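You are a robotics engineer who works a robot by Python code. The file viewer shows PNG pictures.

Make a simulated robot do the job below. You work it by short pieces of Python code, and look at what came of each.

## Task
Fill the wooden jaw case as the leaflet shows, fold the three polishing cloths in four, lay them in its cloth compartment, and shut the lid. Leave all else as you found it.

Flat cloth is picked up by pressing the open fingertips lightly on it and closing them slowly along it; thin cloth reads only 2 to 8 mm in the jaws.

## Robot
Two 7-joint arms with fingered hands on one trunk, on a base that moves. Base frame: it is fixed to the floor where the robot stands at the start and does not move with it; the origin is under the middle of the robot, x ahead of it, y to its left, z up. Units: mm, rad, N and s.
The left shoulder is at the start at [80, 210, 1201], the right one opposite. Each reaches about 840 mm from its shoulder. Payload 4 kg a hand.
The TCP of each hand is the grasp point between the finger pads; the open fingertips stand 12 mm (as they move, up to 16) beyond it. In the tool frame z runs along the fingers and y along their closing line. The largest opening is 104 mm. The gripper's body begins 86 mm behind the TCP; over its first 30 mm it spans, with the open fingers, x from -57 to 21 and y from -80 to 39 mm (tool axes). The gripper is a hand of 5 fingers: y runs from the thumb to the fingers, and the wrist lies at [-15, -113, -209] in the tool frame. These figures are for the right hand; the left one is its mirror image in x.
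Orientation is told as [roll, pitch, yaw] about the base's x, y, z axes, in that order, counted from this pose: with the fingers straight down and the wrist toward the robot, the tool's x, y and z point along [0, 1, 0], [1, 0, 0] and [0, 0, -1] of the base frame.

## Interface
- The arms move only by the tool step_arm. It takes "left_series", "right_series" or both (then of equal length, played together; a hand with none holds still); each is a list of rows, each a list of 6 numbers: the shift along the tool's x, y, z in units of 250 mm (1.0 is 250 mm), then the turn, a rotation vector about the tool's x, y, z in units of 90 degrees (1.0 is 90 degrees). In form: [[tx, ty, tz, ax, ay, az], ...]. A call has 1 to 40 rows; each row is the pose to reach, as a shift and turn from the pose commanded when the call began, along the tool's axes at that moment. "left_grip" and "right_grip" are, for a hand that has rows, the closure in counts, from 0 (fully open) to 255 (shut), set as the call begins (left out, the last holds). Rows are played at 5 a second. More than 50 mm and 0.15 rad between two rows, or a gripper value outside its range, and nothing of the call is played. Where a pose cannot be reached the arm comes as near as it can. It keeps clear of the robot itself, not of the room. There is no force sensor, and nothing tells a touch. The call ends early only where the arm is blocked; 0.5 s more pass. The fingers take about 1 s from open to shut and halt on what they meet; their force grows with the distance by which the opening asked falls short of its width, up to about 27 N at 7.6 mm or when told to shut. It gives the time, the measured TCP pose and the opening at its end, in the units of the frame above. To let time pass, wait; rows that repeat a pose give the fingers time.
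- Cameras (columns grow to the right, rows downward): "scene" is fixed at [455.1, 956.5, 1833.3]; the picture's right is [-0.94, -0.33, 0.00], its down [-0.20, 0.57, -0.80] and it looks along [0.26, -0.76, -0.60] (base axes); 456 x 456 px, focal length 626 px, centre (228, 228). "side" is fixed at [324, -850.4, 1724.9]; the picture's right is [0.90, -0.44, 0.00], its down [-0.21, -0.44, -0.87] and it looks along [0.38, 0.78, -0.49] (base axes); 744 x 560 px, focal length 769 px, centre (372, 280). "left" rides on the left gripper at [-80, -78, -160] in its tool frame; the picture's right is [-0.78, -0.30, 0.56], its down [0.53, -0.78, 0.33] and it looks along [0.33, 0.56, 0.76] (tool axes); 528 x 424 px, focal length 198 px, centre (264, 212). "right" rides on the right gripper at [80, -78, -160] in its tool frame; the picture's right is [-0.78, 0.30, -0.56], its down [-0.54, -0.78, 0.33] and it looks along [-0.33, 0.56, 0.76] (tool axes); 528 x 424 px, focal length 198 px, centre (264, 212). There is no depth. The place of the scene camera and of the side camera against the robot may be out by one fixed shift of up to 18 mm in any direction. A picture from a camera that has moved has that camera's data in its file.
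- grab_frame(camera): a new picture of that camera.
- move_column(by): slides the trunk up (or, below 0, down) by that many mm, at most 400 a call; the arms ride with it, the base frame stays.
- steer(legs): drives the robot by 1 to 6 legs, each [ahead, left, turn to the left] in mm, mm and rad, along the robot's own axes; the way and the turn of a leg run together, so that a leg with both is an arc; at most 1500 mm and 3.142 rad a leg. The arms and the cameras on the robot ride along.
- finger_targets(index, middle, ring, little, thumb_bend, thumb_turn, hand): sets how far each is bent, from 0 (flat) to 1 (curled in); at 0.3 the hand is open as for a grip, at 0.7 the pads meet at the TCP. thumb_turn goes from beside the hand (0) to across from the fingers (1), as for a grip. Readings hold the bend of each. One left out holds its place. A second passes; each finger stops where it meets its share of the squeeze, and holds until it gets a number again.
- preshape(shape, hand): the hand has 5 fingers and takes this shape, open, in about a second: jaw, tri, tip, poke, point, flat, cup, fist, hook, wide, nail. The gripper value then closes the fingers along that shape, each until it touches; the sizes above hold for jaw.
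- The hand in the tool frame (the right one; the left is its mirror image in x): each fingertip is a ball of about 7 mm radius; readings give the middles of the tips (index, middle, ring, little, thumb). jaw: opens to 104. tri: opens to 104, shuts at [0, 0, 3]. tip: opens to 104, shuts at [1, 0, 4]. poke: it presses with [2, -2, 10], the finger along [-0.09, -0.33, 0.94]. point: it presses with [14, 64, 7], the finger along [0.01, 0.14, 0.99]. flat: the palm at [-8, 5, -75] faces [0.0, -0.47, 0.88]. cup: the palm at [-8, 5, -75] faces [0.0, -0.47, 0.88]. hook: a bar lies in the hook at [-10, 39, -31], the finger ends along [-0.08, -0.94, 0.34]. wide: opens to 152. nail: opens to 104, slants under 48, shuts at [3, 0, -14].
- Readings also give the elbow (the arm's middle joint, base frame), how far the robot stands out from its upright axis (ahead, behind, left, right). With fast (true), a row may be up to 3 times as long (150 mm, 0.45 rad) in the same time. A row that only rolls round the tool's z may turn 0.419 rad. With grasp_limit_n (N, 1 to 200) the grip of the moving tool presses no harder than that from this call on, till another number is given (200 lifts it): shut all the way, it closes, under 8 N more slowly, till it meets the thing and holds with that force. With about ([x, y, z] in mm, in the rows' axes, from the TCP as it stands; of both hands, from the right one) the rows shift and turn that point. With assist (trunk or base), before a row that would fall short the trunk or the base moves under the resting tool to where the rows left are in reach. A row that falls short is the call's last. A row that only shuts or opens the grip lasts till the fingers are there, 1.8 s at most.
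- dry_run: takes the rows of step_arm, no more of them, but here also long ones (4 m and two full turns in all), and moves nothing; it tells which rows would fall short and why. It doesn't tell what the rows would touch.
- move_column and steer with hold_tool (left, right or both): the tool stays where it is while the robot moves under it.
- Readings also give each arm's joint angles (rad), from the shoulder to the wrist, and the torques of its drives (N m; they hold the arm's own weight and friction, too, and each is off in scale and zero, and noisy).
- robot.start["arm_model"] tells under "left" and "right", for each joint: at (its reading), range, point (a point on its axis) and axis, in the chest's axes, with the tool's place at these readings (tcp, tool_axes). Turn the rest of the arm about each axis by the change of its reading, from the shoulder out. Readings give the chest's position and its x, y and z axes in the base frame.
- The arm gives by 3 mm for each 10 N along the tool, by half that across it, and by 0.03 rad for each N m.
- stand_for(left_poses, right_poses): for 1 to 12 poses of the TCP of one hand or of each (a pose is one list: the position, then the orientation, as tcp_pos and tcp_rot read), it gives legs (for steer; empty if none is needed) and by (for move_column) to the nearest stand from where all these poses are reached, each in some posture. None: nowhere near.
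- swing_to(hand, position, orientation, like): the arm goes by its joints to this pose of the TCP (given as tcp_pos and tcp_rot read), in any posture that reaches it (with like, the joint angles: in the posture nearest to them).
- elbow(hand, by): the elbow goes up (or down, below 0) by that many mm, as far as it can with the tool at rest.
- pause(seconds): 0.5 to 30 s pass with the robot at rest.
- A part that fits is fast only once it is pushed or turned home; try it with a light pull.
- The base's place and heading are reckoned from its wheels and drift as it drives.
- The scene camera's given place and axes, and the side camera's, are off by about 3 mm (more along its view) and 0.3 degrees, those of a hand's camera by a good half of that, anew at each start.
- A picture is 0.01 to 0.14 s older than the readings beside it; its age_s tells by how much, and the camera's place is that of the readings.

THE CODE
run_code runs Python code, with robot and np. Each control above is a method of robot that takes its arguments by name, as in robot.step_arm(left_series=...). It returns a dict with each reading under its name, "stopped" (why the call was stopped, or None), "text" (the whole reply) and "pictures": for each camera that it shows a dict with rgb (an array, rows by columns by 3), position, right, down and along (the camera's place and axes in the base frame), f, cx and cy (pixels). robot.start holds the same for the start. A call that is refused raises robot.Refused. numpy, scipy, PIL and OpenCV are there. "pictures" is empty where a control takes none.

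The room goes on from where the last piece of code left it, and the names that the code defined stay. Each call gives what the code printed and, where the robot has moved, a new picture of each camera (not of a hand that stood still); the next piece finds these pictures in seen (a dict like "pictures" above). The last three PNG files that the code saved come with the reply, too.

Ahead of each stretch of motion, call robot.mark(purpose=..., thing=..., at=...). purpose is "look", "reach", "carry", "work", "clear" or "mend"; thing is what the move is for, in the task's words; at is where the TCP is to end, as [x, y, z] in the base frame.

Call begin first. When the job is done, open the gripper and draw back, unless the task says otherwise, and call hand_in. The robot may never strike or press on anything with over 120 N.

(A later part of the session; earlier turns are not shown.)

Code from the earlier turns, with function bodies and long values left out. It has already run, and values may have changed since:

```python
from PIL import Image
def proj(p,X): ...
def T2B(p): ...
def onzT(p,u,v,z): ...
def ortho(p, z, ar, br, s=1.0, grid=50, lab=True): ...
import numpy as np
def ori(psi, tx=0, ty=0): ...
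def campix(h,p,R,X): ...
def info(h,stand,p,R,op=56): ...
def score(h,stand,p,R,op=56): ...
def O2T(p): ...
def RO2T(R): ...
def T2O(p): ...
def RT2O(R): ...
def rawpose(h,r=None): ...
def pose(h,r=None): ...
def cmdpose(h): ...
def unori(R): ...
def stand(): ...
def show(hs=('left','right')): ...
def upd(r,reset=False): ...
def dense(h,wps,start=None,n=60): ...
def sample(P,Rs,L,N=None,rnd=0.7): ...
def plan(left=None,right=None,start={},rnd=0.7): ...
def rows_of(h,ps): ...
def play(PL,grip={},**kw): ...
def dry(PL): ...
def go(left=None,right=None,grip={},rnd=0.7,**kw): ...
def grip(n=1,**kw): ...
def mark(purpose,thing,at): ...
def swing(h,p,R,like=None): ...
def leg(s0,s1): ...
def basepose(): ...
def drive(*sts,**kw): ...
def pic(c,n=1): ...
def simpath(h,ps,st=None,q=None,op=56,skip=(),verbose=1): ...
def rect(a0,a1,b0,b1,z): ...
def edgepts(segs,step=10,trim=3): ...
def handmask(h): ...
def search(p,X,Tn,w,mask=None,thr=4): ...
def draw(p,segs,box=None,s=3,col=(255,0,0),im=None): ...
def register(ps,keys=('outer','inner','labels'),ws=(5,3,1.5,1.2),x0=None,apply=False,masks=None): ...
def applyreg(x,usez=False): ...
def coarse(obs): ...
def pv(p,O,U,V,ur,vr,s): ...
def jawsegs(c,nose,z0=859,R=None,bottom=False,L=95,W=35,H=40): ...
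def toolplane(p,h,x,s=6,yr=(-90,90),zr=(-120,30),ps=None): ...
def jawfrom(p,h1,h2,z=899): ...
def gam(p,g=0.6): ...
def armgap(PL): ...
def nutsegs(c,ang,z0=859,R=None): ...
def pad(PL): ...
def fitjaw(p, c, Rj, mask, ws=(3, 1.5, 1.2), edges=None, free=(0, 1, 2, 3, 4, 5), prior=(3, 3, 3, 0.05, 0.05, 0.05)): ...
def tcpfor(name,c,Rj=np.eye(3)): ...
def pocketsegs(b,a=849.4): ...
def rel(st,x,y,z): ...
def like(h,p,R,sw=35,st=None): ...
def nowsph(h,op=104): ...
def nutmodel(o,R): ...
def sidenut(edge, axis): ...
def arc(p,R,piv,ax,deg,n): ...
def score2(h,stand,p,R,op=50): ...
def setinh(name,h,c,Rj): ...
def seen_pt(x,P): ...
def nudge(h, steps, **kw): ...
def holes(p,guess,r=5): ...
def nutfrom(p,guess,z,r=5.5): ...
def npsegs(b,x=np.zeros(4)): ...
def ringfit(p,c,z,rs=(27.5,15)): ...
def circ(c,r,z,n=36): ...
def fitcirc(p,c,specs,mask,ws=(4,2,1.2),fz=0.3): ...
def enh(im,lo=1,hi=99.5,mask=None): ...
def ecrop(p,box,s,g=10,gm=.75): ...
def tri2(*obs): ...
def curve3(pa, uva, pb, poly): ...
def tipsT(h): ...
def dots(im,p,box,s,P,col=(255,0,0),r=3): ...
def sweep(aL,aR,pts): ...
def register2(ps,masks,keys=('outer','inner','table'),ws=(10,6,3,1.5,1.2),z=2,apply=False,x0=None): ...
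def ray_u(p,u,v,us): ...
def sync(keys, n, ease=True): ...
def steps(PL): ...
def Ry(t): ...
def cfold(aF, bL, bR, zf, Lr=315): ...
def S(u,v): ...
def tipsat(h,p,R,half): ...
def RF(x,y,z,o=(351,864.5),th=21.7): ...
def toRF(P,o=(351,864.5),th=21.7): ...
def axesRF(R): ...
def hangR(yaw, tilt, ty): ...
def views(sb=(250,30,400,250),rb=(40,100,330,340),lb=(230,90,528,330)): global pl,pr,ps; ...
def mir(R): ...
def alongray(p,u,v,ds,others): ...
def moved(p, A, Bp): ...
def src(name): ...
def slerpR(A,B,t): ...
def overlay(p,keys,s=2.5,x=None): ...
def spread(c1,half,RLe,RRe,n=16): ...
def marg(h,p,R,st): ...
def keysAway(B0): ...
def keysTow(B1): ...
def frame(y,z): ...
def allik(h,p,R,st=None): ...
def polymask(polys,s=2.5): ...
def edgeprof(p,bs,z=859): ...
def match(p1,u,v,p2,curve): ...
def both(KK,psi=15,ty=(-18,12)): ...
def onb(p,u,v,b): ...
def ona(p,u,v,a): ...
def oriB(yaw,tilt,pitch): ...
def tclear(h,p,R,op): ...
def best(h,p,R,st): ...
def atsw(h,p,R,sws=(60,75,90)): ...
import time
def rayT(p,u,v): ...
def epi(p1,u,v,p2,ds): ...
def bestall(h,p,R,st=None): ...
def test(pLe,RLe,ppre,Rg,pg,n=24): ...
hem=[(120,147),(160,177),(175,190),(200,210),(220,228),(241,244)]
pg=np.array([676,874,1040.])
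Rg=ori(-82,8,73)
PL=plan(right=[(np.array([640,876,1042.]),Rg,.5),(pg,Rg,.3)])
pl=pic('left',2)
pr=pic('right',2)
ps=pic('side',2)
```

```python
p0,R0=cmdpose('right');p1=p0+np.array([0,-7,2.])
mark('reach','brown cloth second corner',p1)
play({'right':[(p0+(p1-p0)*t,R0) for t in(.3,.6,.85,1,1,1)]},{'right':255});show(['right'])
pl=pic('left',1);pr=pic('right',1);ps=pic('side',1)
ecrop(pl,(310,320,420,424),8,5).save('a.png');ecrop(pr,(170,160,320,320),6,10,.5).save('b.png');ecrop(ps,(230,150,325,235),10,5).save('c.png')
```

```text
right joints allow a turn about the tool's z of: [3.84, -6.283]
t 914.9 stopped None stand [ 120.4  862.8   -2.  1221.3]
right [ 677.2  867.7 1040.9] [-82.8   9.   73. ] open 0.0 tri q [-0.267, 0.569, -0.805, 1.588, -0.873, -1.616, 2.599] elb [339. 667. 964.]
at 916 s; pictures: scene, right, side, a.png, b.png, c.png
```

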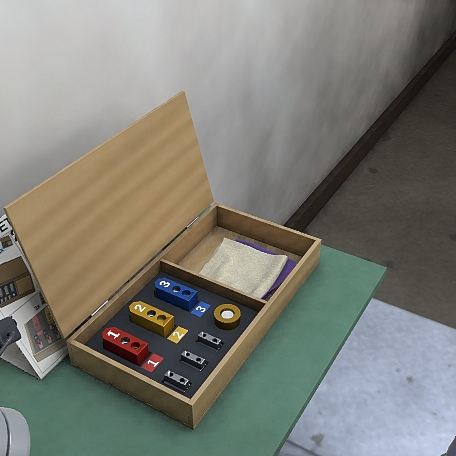

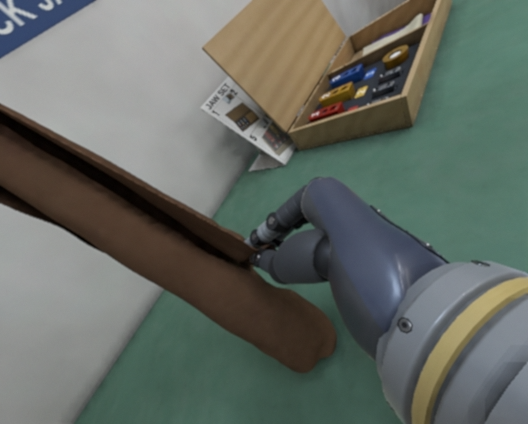

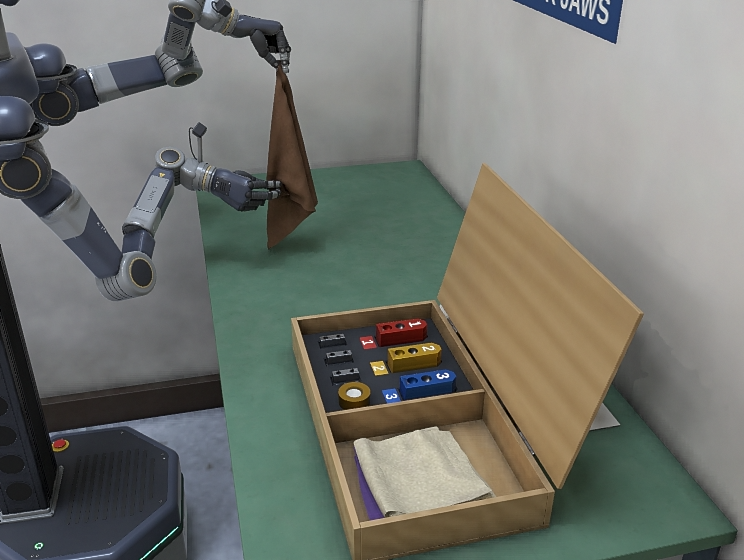

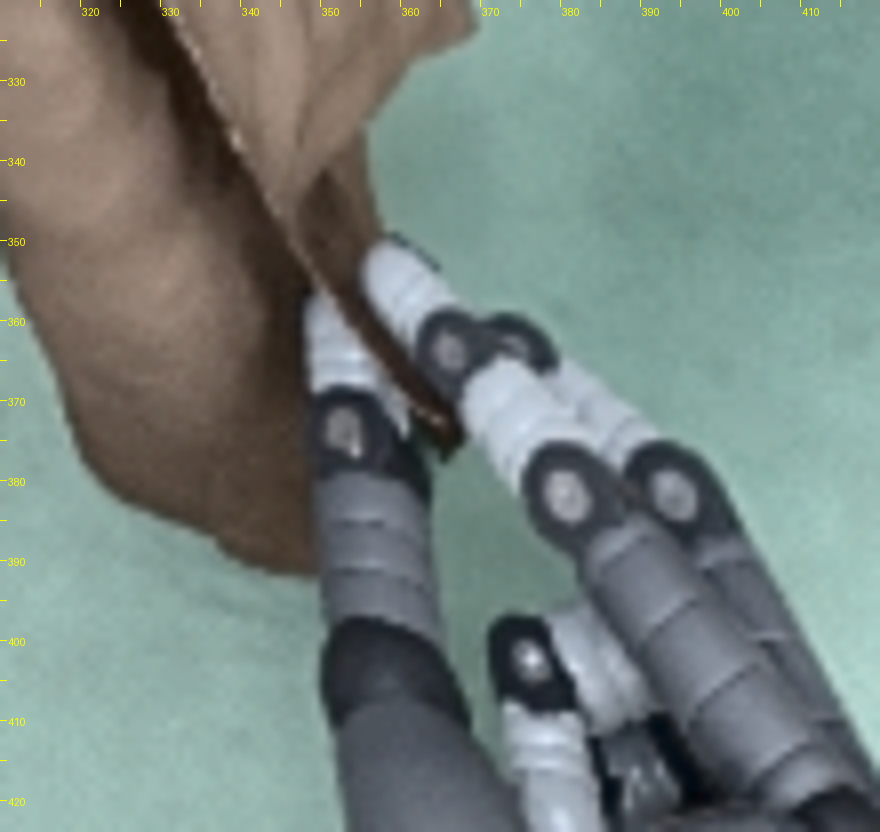

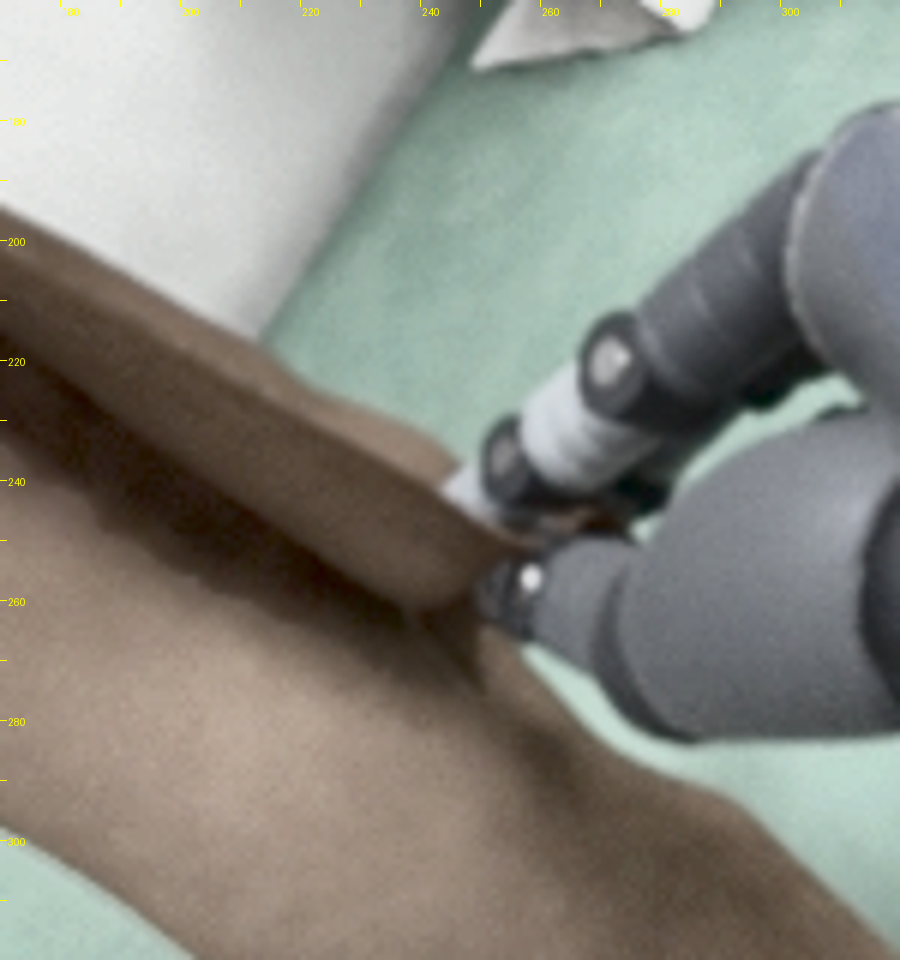

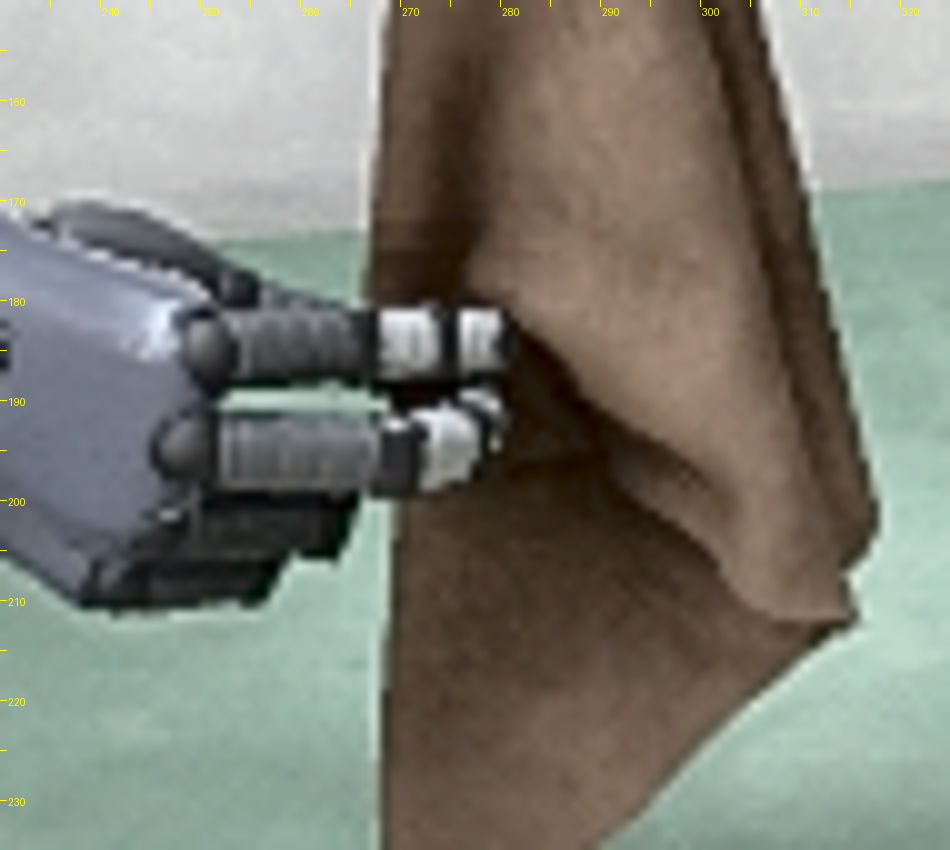

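```python
pL0,RL0=cmdpose('left');pR0,RR0=cmdpose('right');print(np.linalg.norm(pL0-pR0))
PL=spread((600,845,1200),134,ori(-15,-20,-12),ori(12,-20,12),n=26)
steps(PL);simpath('left',PL['left'],op=10);simpath('right',PL['right'],op=10,verbose=2);print(armgap(PL));dry(PL)
```

```text
263.7062759966095
left max mm 8.7 max rad 0.025
right max mm 12.0 max rad 0.078
left rows 26 clear (63.6, 'wall2', 35, 25) margin (0.19, 6, 0) end sw 69 [ 0.98  1.55 -0.95  2.09  1.19 -1.35  0.95]
0 [ 674.  862. 1043.] [-76.   4.  72.] 24 [-0.23  0.55 -0.82  1.62 -0.87 -1.6   2.55] (129.9, 'table', 35)
1 [ 672.  856. 1045.] [-70.  -1.  71.] 24 [-0.19  0.53 -0.86  1.66 -0.86 -1.58  2.5 ] (131.8, 'table', 35)
2 [ 669.  850. 1047.] [-64.  -6.  70.] 24 [-0.13  0.51 -0.89  1.71 -0.85 -1.56  2.44] (134.3, 'table', 35)
3 [ 666.  842. 1049.] [-58. -10.  69.] 24 [-0.06  0.5  -0.93  1.76 -0.83 -1.53  2.37] (137.4, 'table', 35)
4 [ 663.  834. 1052.] [-52. -14.  67.] 24 [ 0.02  0.48 -0.97  1.82 -0.8  -1.5   2.29] (141.2, 'table', 35)
5 [ 660.  826. 1055.] [-46. -18.  65.] 24 [ 0.1   0.47 -1.02  1.87 -0.77 -1.47  2.21] (145.4, 'table', 35)
6 [ 657.  817. 1060.] [-41. -21.  62.] 24 [ 0.18  0.46 -1.06  1.93 -0.72 -1.44  2.11] (149.9, 'table', 35)
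7 [ 653.  808. 1065.] [-36. -23.  60.] 24 [ 0.26  0.45 -1.09  1.98 -0.67 -1.41  2.01] (154.4, 'table', 35)
8 [ 649.  799. 1070.] [-32. -25.  57.] 24 [ 0.33  0.45 -1.1   2.04 -0.6  -1.38  1.89] (158.4, 'table', 35)
9 [ 646.  790. 1077.] [-28. -26.  54.] 24 [ 0.4   0.45 -1.1   2.09 -0.52 -1.36  1.77] (161.4, 'table', 35)
10 [ 642.  781. 1084.] [-24. -27.  51.] 24 [ 0.45  0.46 -1.08  2.13 -0.42 -1.35  1.64] (163.0, 'table', 35)
11 [ 639.  773. 1091.] [-20. -28.  48.] 24 [ 0.48  0.48 -1.04  2.17 -0.32 -1.35  1.51] (162.7, 'table', 35)
12 [ 635.  764. 1099.] [-17. -28.  44.] 27 [ 0.54  0.54 -1.05  2.2  -0.19 -1.37  1.43] (158.6, 'table', 35)
13 [ 631.  757. 1108.] [-14. -28.  41.] 30 [ 0.6   0.61 -1.05  2.22 -0.06 -1.4   1.35] (155.6, 'table', 35)
14 [ 628.  750. 1116.] [-11. -28.  38.] 33 [ 0.64  0.69 -1.03  2.23  0.07 -1.43  1.29] (154.8, 'table', 35)
15 [ 625.  743. 1125.] [ -8. -28.  35.] 36 [ 0.68  0.77 -1.01  2.24  0.2  -1.45  1.23] (157.0, 'table', 35)
16 [ 621.  737. 1134.] [ -6. -27.  32.] 39 [ 0.71  0.85 -0.98  2.23  0.33 -1.47  1.18] (162.8, 'table', 35)
17 [ 618.  732. 1143.] [ -3. -26.  29.] 39 [ 0.71  0.9  -0.92  2.22  0.44 -1.5   1.1 ] (164.8, 'table', 35)
18 [ 615.  727. 1152.] [ -1. -26.  26.] 39 [ 0.71  0.95 -0.86  2.21  0.54 -1.53  1.02] (168.0, 'table', 35)
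19 [ 612.  723. 1161.] [  2. -25.  23.] 39 [ 0.71  1.   -0.81  2.19  0.62 -1.56  0.95] (172.2, 'table', 35)
20 [ 610.  720. 1169.] [  4. -24.  21.] 39 [ 0.7   1.04 -0.76  2.17  0.7  -1.59  0.9 ] (177.3, 'table', 35)
21 [ 607.  717. 1177.] [  6. -23.  19.] 39 [ 0.69  1.09 -0.73  2.14  0.77 -1.62  0.84] (183.0, 'table', 35)
22 [ 605.  715. 1184.] [  8. -22.  17.] 39 [ 0.69  1.13 -0.69  2.12  0.82 -1.65  0.8 ] (189.0, 'table', 35)
23 [ 603.  714. 1190.] [  9. -21.  15.] 39 [ 0.68  1.16 -0.67  2.09  0.87 -1.67  0.76] (195.0, 'table', 35)
24 [ 601.  712. 1195.] [ 11. -21.  13.] 39 [ 0.67  1.19 -0.65  2.07  0.91 -1.69  0.72] (200.5, 'table', 35)
25 [ 600.  711. 1200.] [ 12. -20.  12.] 39 [ 0.67  1.22 -0.63  2.05  0.94 -1.71  0.69] (205.4, 'table', 35)
right rows 26 clear (129.9, 'table', 35, 0) margin (0.3, 6, 25) end sw 39 [ 0.67  1.22 -0.63  2.05  0.94 -1.71  0.69]
[153, 160, 166, 167, 167, 168, 170, 173, 176, 179, 181, 176, 171, 168, 166, 164, 164, 164, 164, 165, 167, 168, 170, 172, 174, 176]
['every row is in reach']
at 917 s; pictures: scene, side
```

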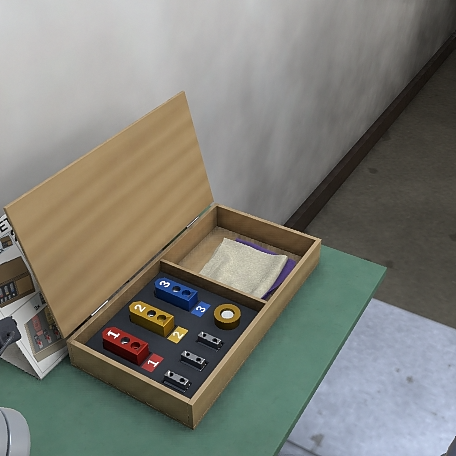

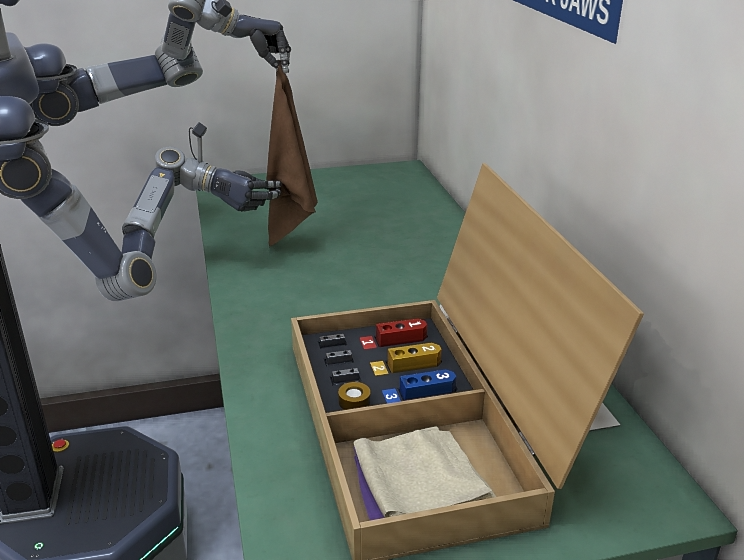

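```python
PL=spread((600,834,1200),134,ori(-15,-20,-12),ori(12,-20,12),n=24)
mark('work','brown cloth',(600,700,1200))
play(PL);show()
time.sleep(3)
pl=pic('left',2);pr=pic('right',2);ps=pic('side',2)
Image.fromarray(gam(pl,.7)['rgb']).resize((1056,848),Image.LANCZOS).save('a.png')
Image.fromarray(gam(pr,.7)['rgb']).resize((1056,848),Image.LANCZOS).save('b.png')
ecrop(ps,(150,60,350,310),4).save('c.png')
```

```text
left joints allow a turn about the tool's z of: [2.793, -1.047] | right joints allow a turn about the tool's z of: [1.047, -2.618]
t 922.3 stopped None stand [ 119.9  862.4   -2.  1221.4]
left [ 598.9  965.6 1199.3] [-14.9 -20.1 -11.9] open 0.1 tri q [0.709, 1.302, -0.726, 2.094, 0.974, -1.672, 0.829] elb [ 418. 1258. 1126.]
right [ 600.2  698.7 1198.5] [ 12.  -19.8  12.1] open 0.0 tri q [0.592, 1.147, -0.508, 2.047, 0.88, -1.796, 0.592] elb [ 400.  486. 1080.]
at 923 s; pictures: scene, right, left, side, a.png, b.png, c.png
```

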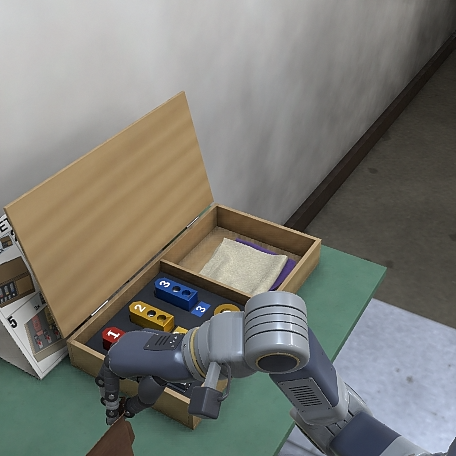

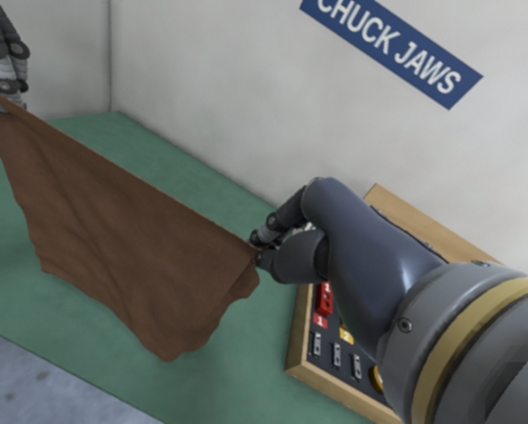

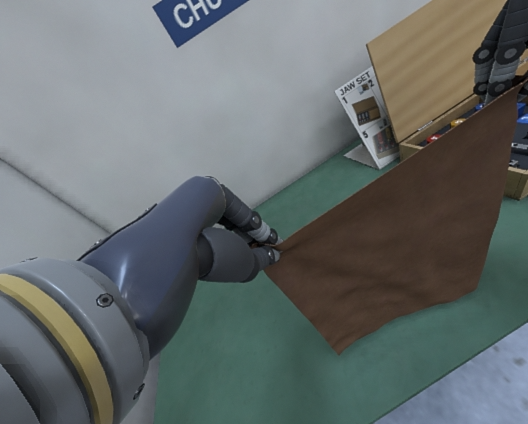

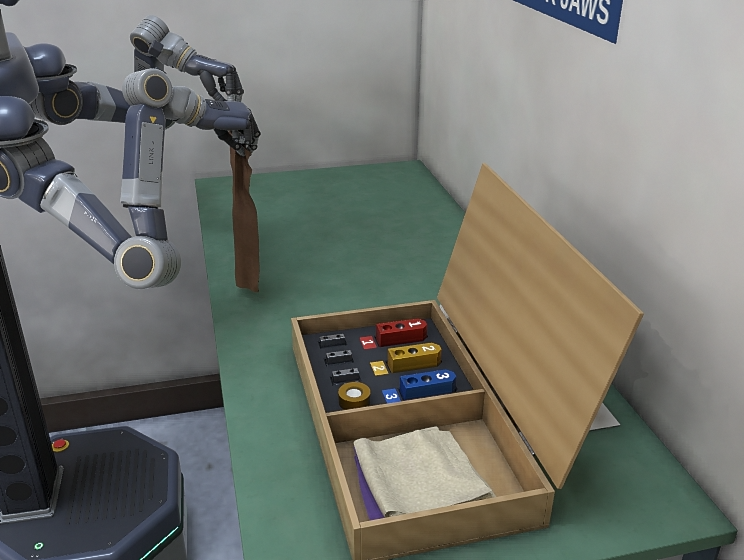

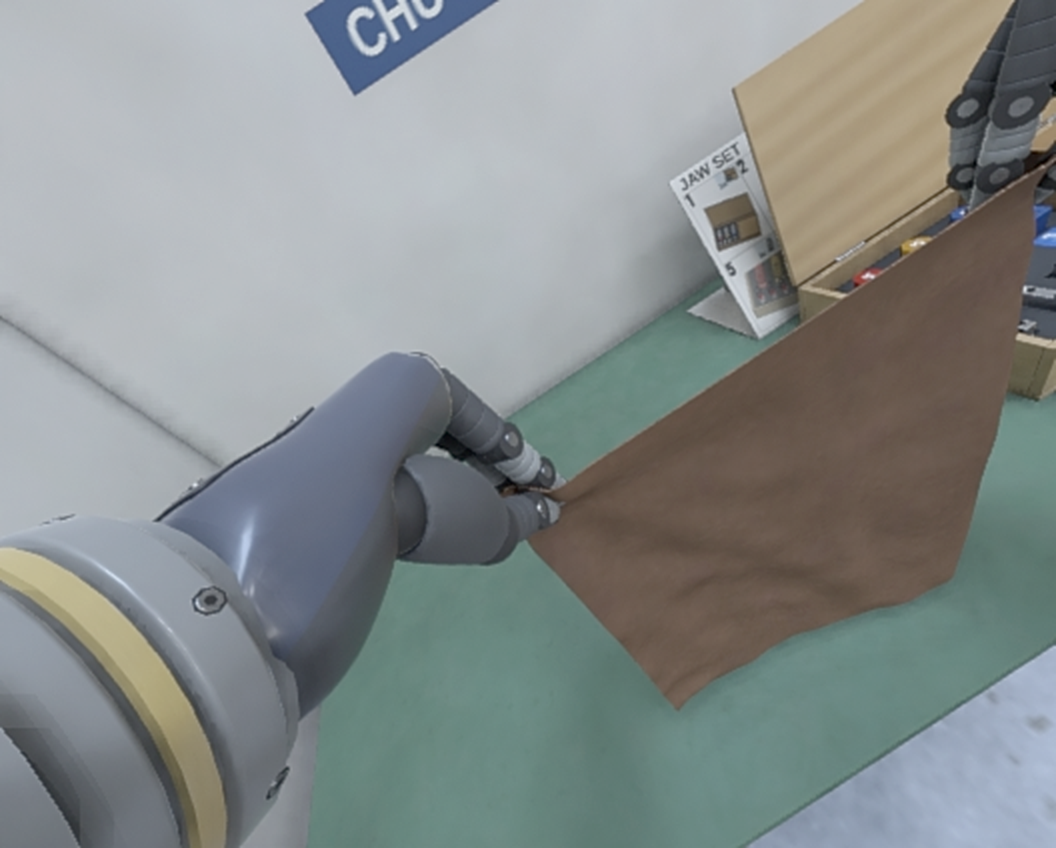

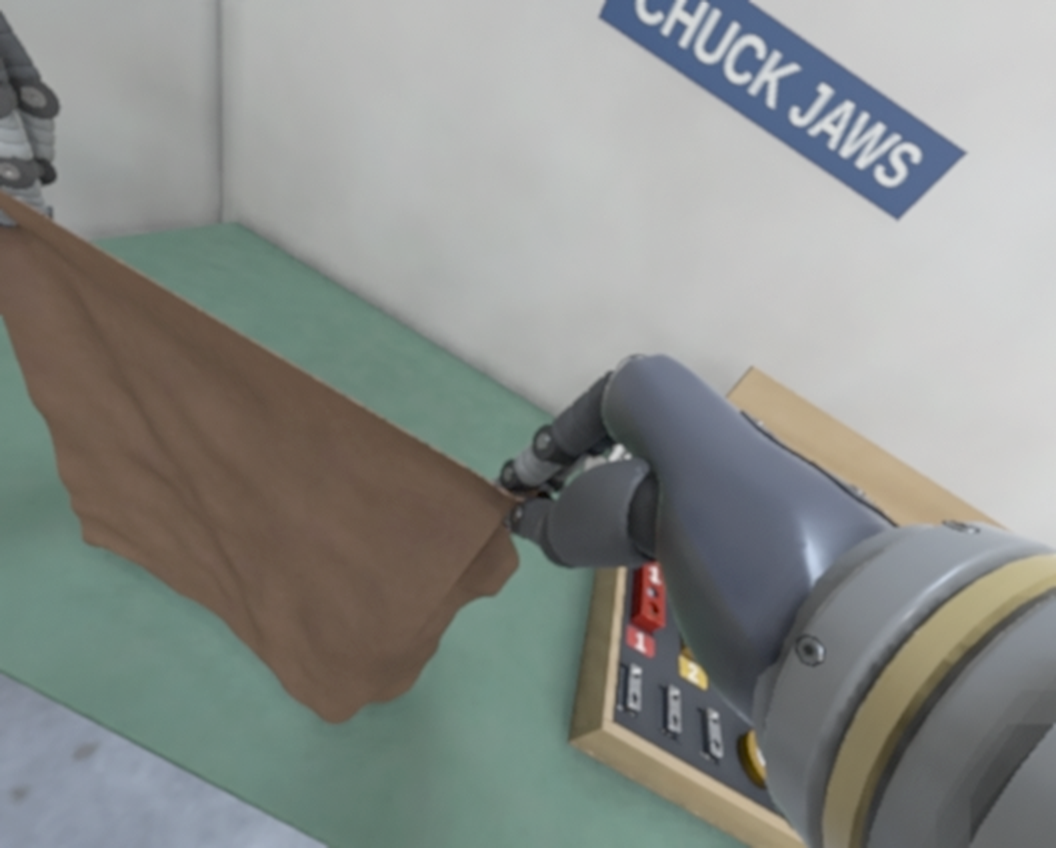

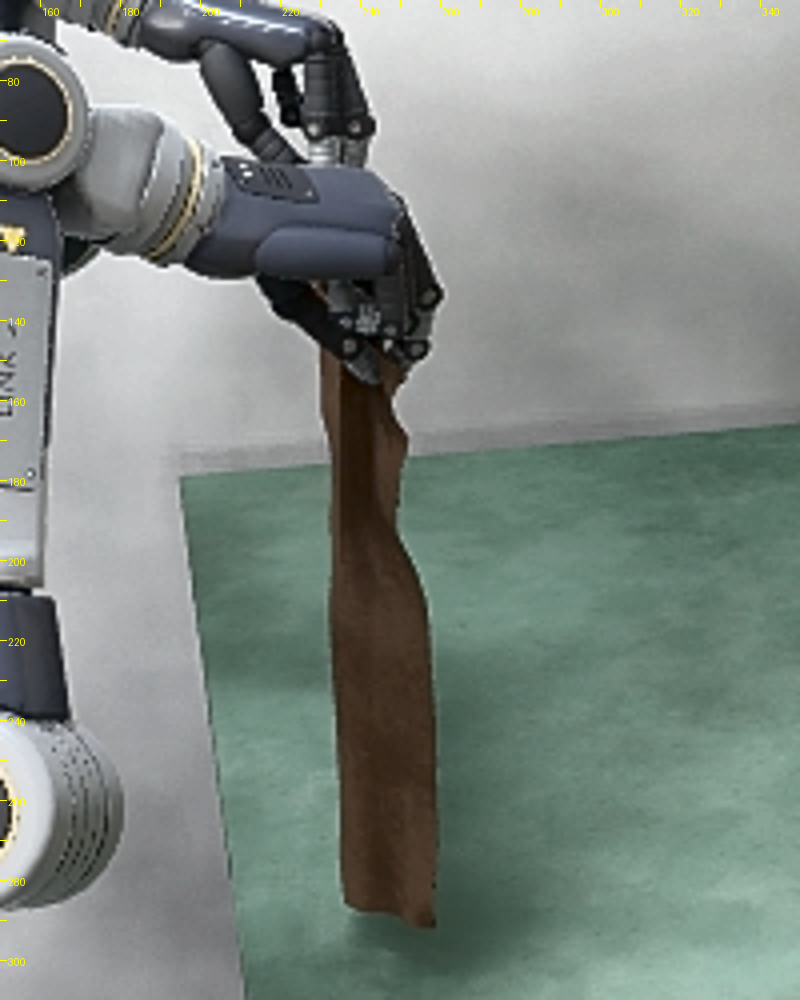

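```python
pl=pic('left',3);pr=pic('right',3);ps=pic('side',3)
ecrop(pl,(380,80,528,340),4).save('a.png');ecrop(pr,(130,230,290,380),6).save('b.png')
C_=tri2((pl,339.5,355),(pr,43,271));B_=tri2((pr,205,346),(ps,258.5,291.5));B2=tri2((pl,476,290),(pr,168,361))
print(tipsT('left').round(),tipsT('right').round())
side=[(259,275),(258,285),(248,297),(235,301),(222,317),(215,330),(205,346)]
for uv in[(251,170),(249,185),(254,200),(257,215),(258.5,250),(258.5,291)]:print(uv,match(ps,*uv,pr,side))
```

```text
[582.6 977.9 902.6] miss [0.7, 0.7]
[603.6 670.2 895.1] miss [1.8, 1.8]
[562.3 716.1 878.7] miss [1.8, 1.8]
[[ 596.  956. 1198.]
 [ 601.  973. 1194.]
 [ 582. 1008. 1252.]
 [ 584. 1021. 1254.]
 [ 596.  966. 1195.]] [[ 597.  708. 1197.]
 [ 607.  692. 1193.]
 [ 582.  656. 1251.]
 [ 582.  645. 1254.]
 [ 598.  696. 1194.]]
(251, 170) ('min', np.float64(5.5), array([ 605.,  684., 1162.]))
(249, 185) [array([ 601.,  677., 1135.])]
(254, 200) [array([ 608.,  674., 1103.])]
(257, 215) [array([ 612.,  681., 1067.])]
(258.5, 250) [array([609., 678., 989.])]
(258.5, 291) ('min', np.float64(3.1), array([603., 670., 896.]))
at 923 s; pictures: a.png, b.png
```

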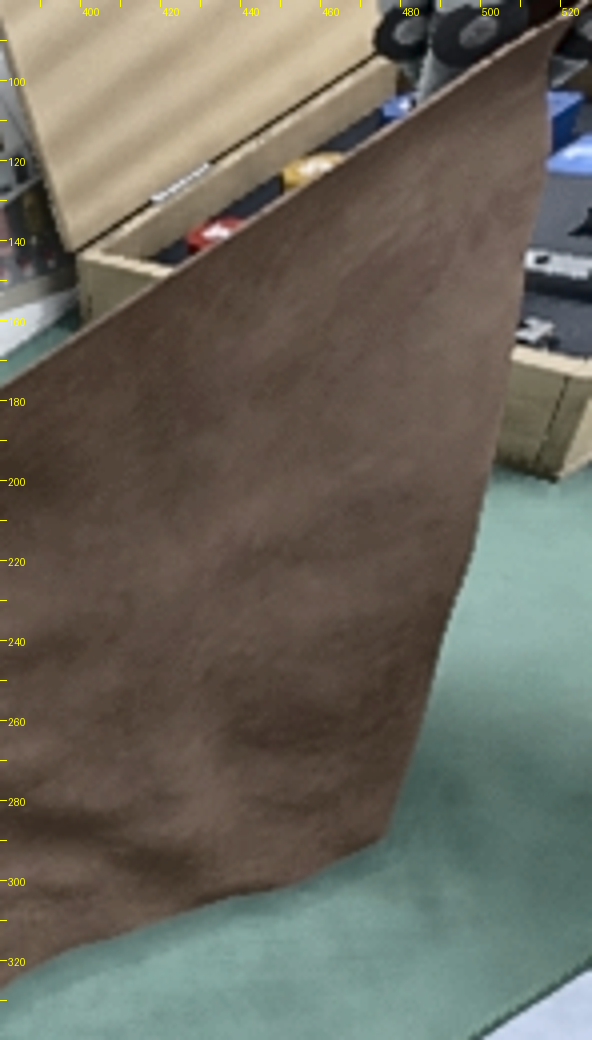

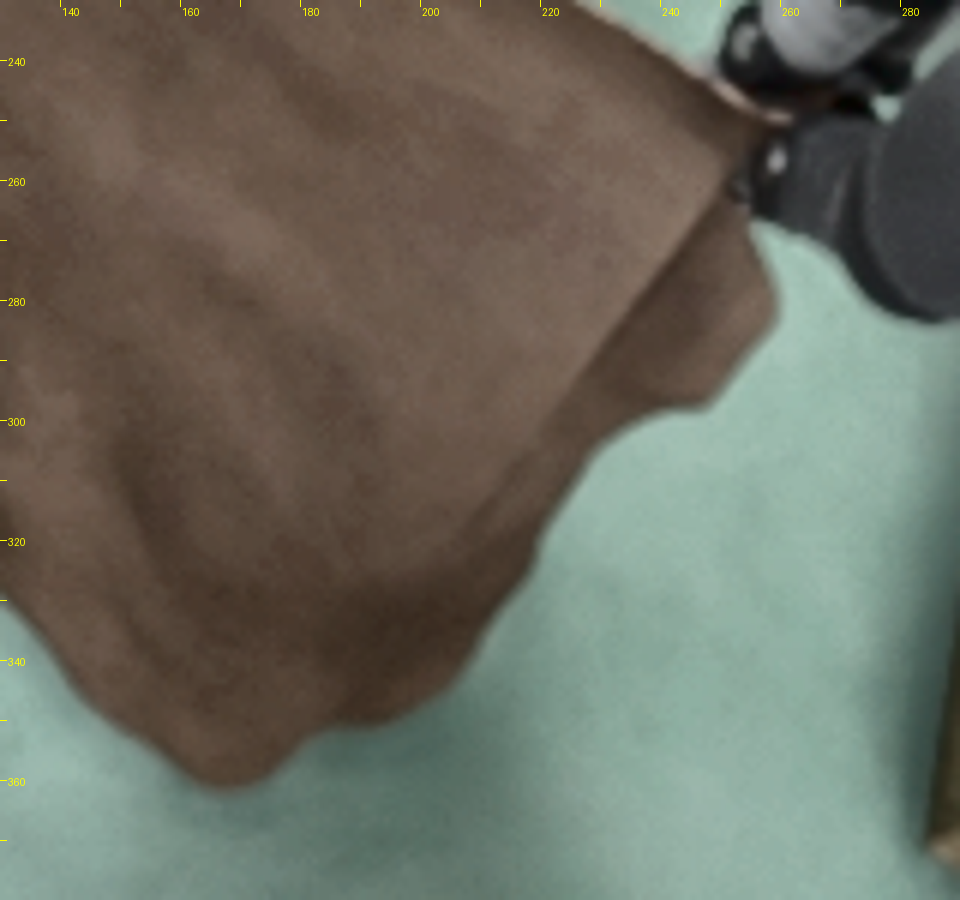

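```python
keys=[(600,1200,-20),(608,1160,-20),(645,1115,-20),(705,1060,-19),(772,1001,-18),(836,947,-17),(886,906,-17)]
K={'left':[(np.array([a,968.,z]),ori(-15,tx,-12)) for a,z,tx in keys],'right':[(np.array([a,700.,z]),ori(12,tx,12)) for a,z,tx in keys]}
for h in K:K[h][0]=cmdpose(h)
PL=sync(K,22);steps(PL);simpath('left',PL['left'],op=10);simpath('right',PL['right'],op=10);print(armgap(PL));dry(PL)
```

```text
left max mm 30.2 max rad 0.006
right max mm 30.2 max rad 0.006
left rows 22 clear (33.7, 'table', 6, 21) margin (0.36, 6, 0) end sw 48 [ 0.31  1.06 -0.95  0.7   1.   -0.58  0.01]
right rows 22 clear (33.7, 'table', 6, 21) margin (0.22, 6, 0) end sw 30 [ 0.2   1.03 -0.59  0.61  0.87 -0.65 -0.2 ]
[176, 176, 176, 176, 176, 176, 176, 176, 176, 176, 176, 175, 175, 175, 175, 175, 175, 175, 175, 175, 175, 175]
['every row is in reach']
at 923 s; pictures: scene, side
```

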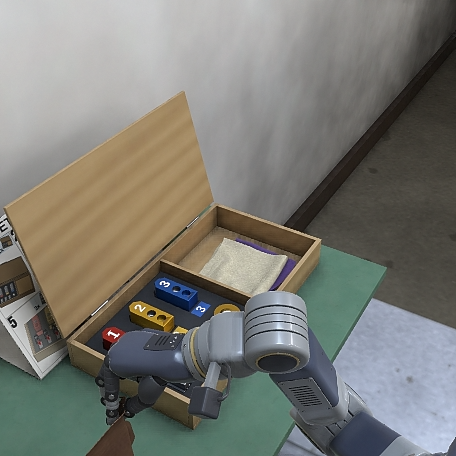

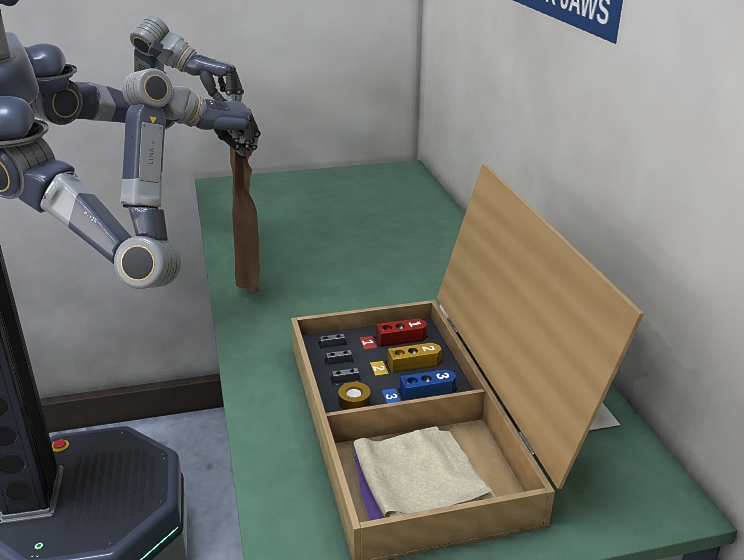

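```python
mark('work','brown cloth',(886,700,906))
play(PL);show()
time.sleep(2)
pl=pic('left',3);pr=pic('right',3);ps=pic('side',2)
Image.fromarray(gam(pl,.7)['rgb']).resize((1056,848),Image.LANCZOS).save('a.png')
ortho(gam(ps,.7),861,(520,960),(600,1060),2).save('c.png')
Image.fromarray(gam(pr,.7)['rgb']).resize((1056,848),Image.LANCZOS).save('b.png')
```

```text
left joints allow a turn about the tool's z of: [0.0, 0.0] | right joints allow a turn about the tool's z of: [1.222, -0.524]
t 928.2 stopped None stand [ 120.6  862.5   -2.  1220.8]
left [885.4 967.7 906.8] [-15.1 -17.2 -12.1] open 0.1 tri q [0.321, 1.068, -0.974, 0.707, 1.012, -0.572, 0.014] elb [ 448. 1159. 1066.]
right [886.9 699.  906.7] [ 12.  -17.2  12.2] open 0.0 tri q [0.22, 1.042, -0.656, 0.614, 0.913, -0.635, -0.182] elb [ 426.  574. 1057.]
at 928 s; pictures: scene, right, left, side, a.png, c.png, b.png
```

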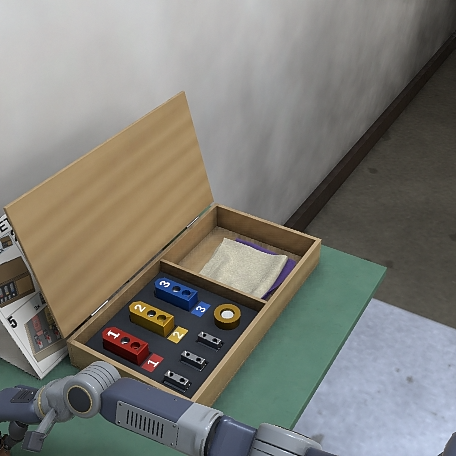

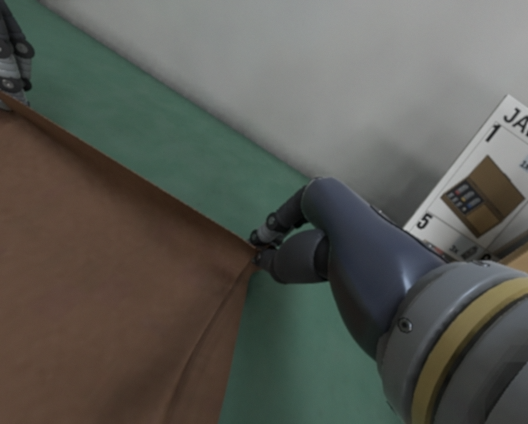

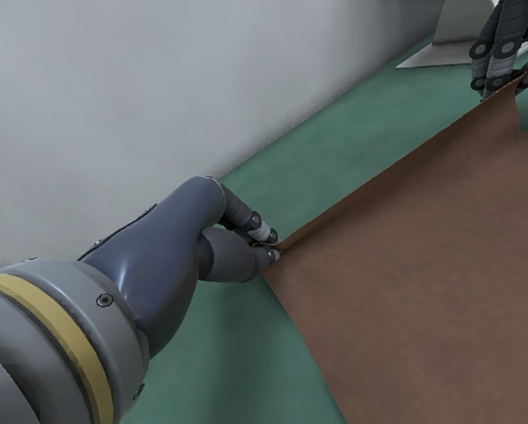

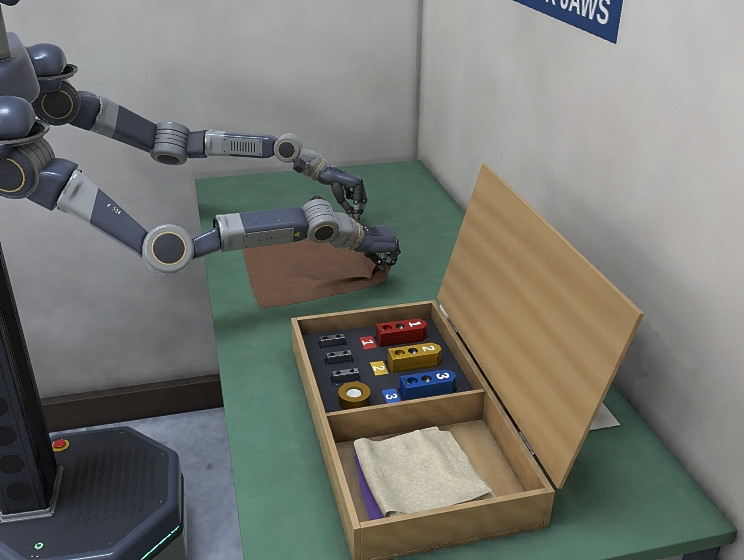

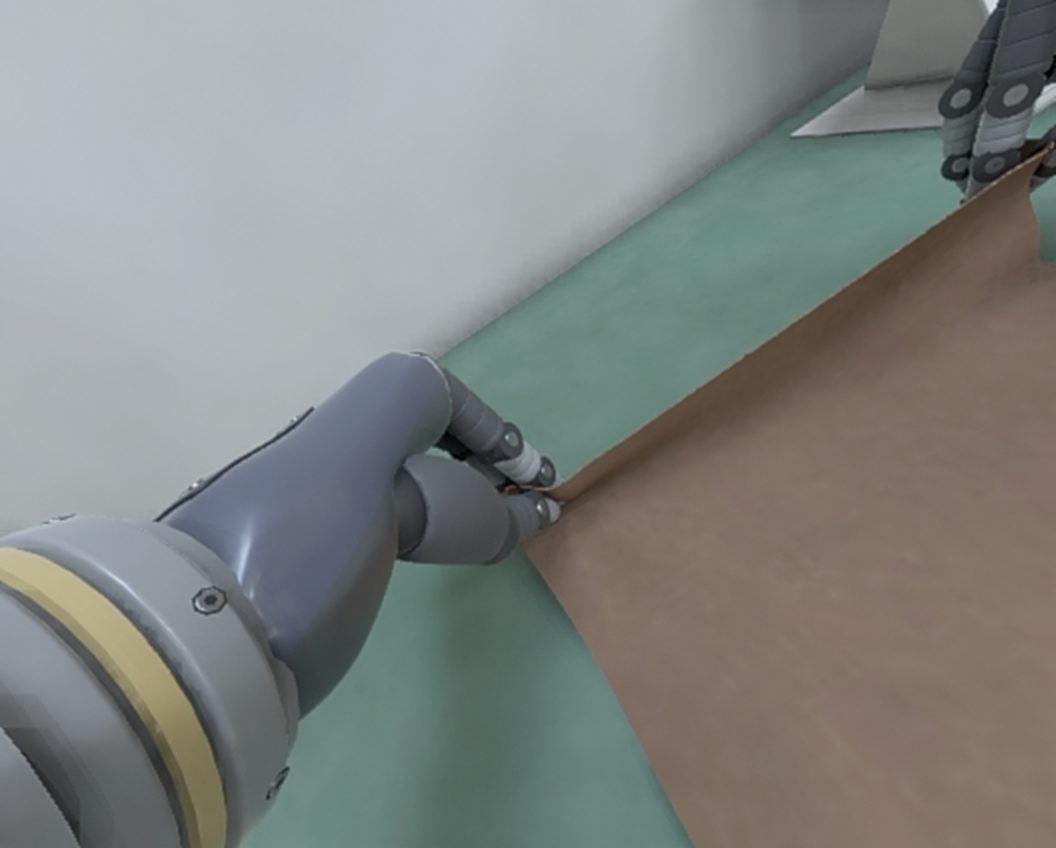

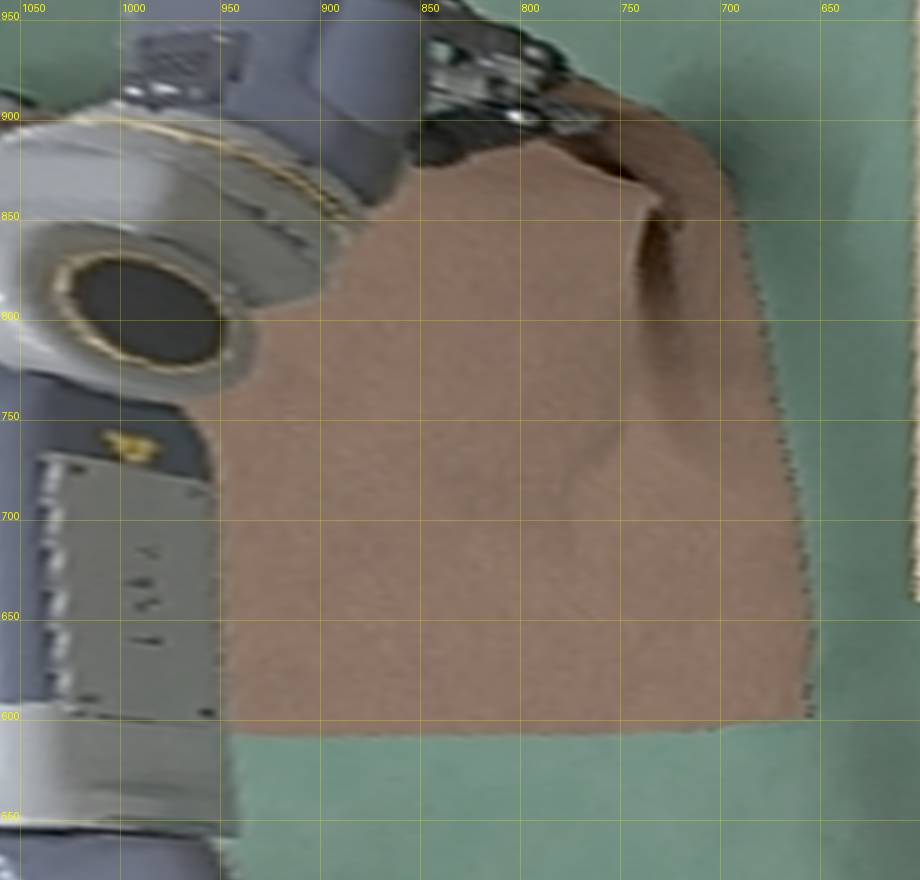

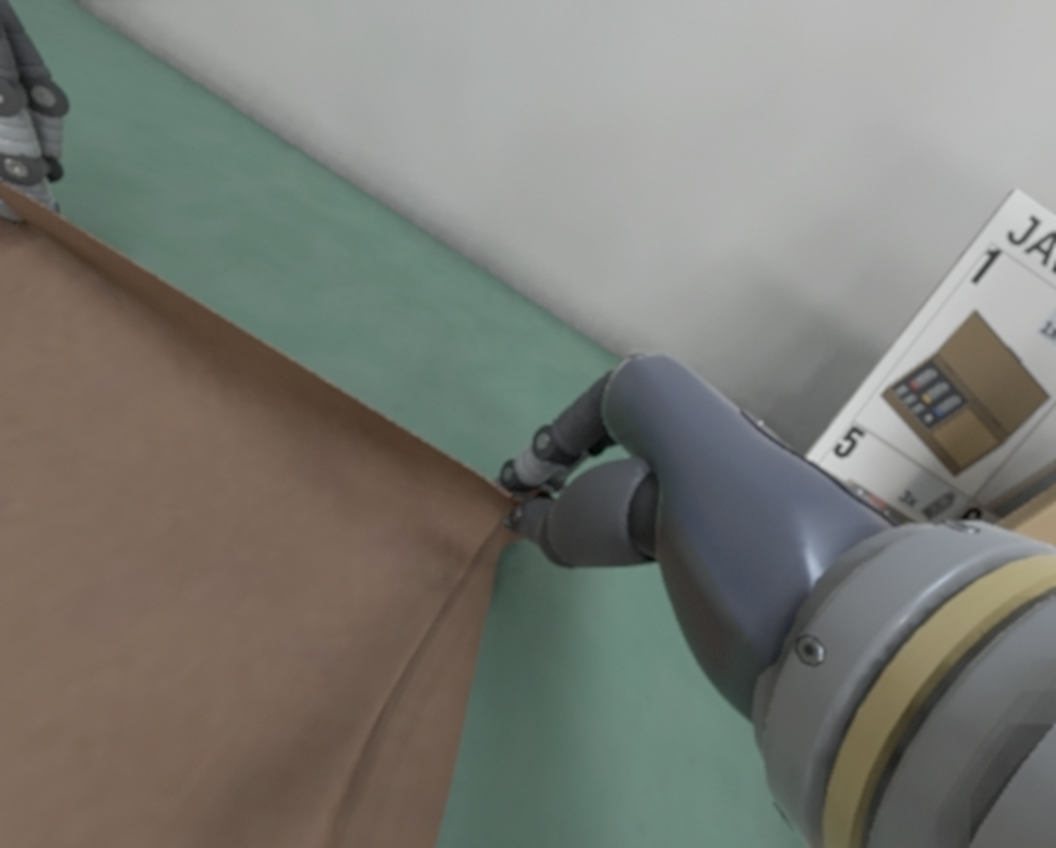

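```python
for uv in[(344,424),(320,372),(300,333),(280,300)]:print('L',onzT(pl,*uv,861))
for uv in[(219,424),(228,380),(238,330),(246,295)]:print('R',onzT(pr,*uv,861))
print(proj(ps,T2B(tipsT('right')[[0,1,4]])).round(1))
ecrop(ps,(340,220,420,300),10,5).save('a.png')
```

```text
L [768.7 984.8 861. ]
L [797.3 983.8 861. ]
L [827.2 984.4 861. ]
L [862.9 987.9 861. ]
R [772.9 667.3 861. ]
R [795.8 671.9 861. ]
R [830.1 679.2 861. ]
R [862.8 685.  861. ]
[[382.1 264.1]
 [388.2 268.4]
 [383.6 267.6]]
at 928 s; pictures: a.png
```

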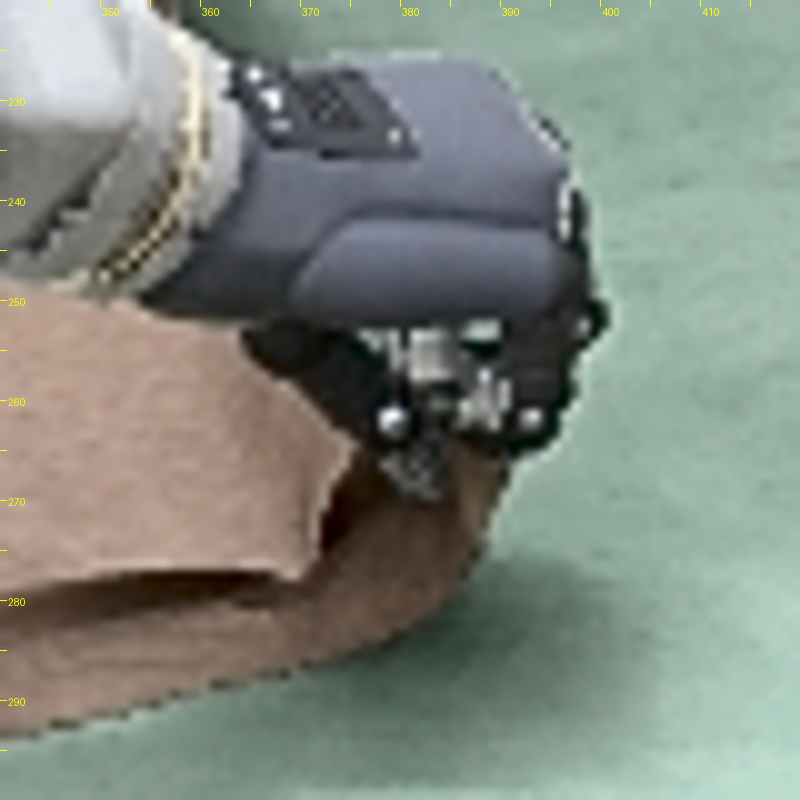

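```python
keys=[(886,906,-17,0),(852,938,-17,-1),(805,976,-16,-2),(752,992,-15,-3),(702,969,-14,-4),(662,927,-13,-5),(634,888,-12,-6)]
K={'left':[(np.array([a,968.+db,z]),ori(-15,tx,-12)) for a,z,tx,db in keys],'right':[(np.array([a,700.+db*1.2,z]),ori(12,tx,12)) for a,z,tx,db in keys]}
for h in K:K[h][0]=cmdpose(h)
PL=sync(K,22);steps(PL);simpath('left',PL['left'],op=10);simpath('right',PL['right'],op=10);print(min(armgap(PL)));dry(PL)
mark('work','brown cloth',(634,693,888))
play(PL);show()
time.sleep(2)
pl=pic('left',3);pr=pic('right',3);ps=pic('side',2)
Image.fromarray(gam(pl,.7)['rgb']).resize((1056,848),Image.LANCZOS).save('a.png')
Image.fromarray(gam(pr,.7)['rgb']).resize((1056,848),Image.LANCZOS).save('b.png')
ecrop(ps,(220,190,380,320),6).save('c.png')
```

```text
left max mm 19.8 max rad 0.006
right max mm 19.8 max rad 0.006
left rows 22 clear (16.6, 'table', 6, 21) margin (0.72, 4, 0) end sw 48 [ 1.11  0.71 -1.61  1.84  0.47 -0.91  0.6 ]
right rows 22 clear (16.6, 'table', 6, 21) margin (0.63, 4, 0) end sw 18 [ 0.96  0.32 -1.04  1.8   0.52 -1.1   0.01]
175
['every row is in reach']
left joints allow a turn about the tool's z of: [3.491, -1.571] | right joints allow a turn about the tool's z of: [1.745, -3.316]
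t 932.9 stopped None stand [ 119.1  862.    -2.  1220.1]
left [634.2 959.9 887.6] [-15.  -12.  -11.9] open 0.1 tri q [1.068, 0.485, -1.4, 1.833, 0.438, -1.009, 0.351] elb [ 258. 1197.  954.]
right [633.5 690.5 887.3] [ 12.2 -12.   12. ] open 0.0 tri q [0.853, 0.284, -0.887, 1.789, 0.51, -1.126, -0.054] elb [220. 586. 931.]
at 933 s; pictures: scene, right, left, side, a.png, b.png, c.png
```

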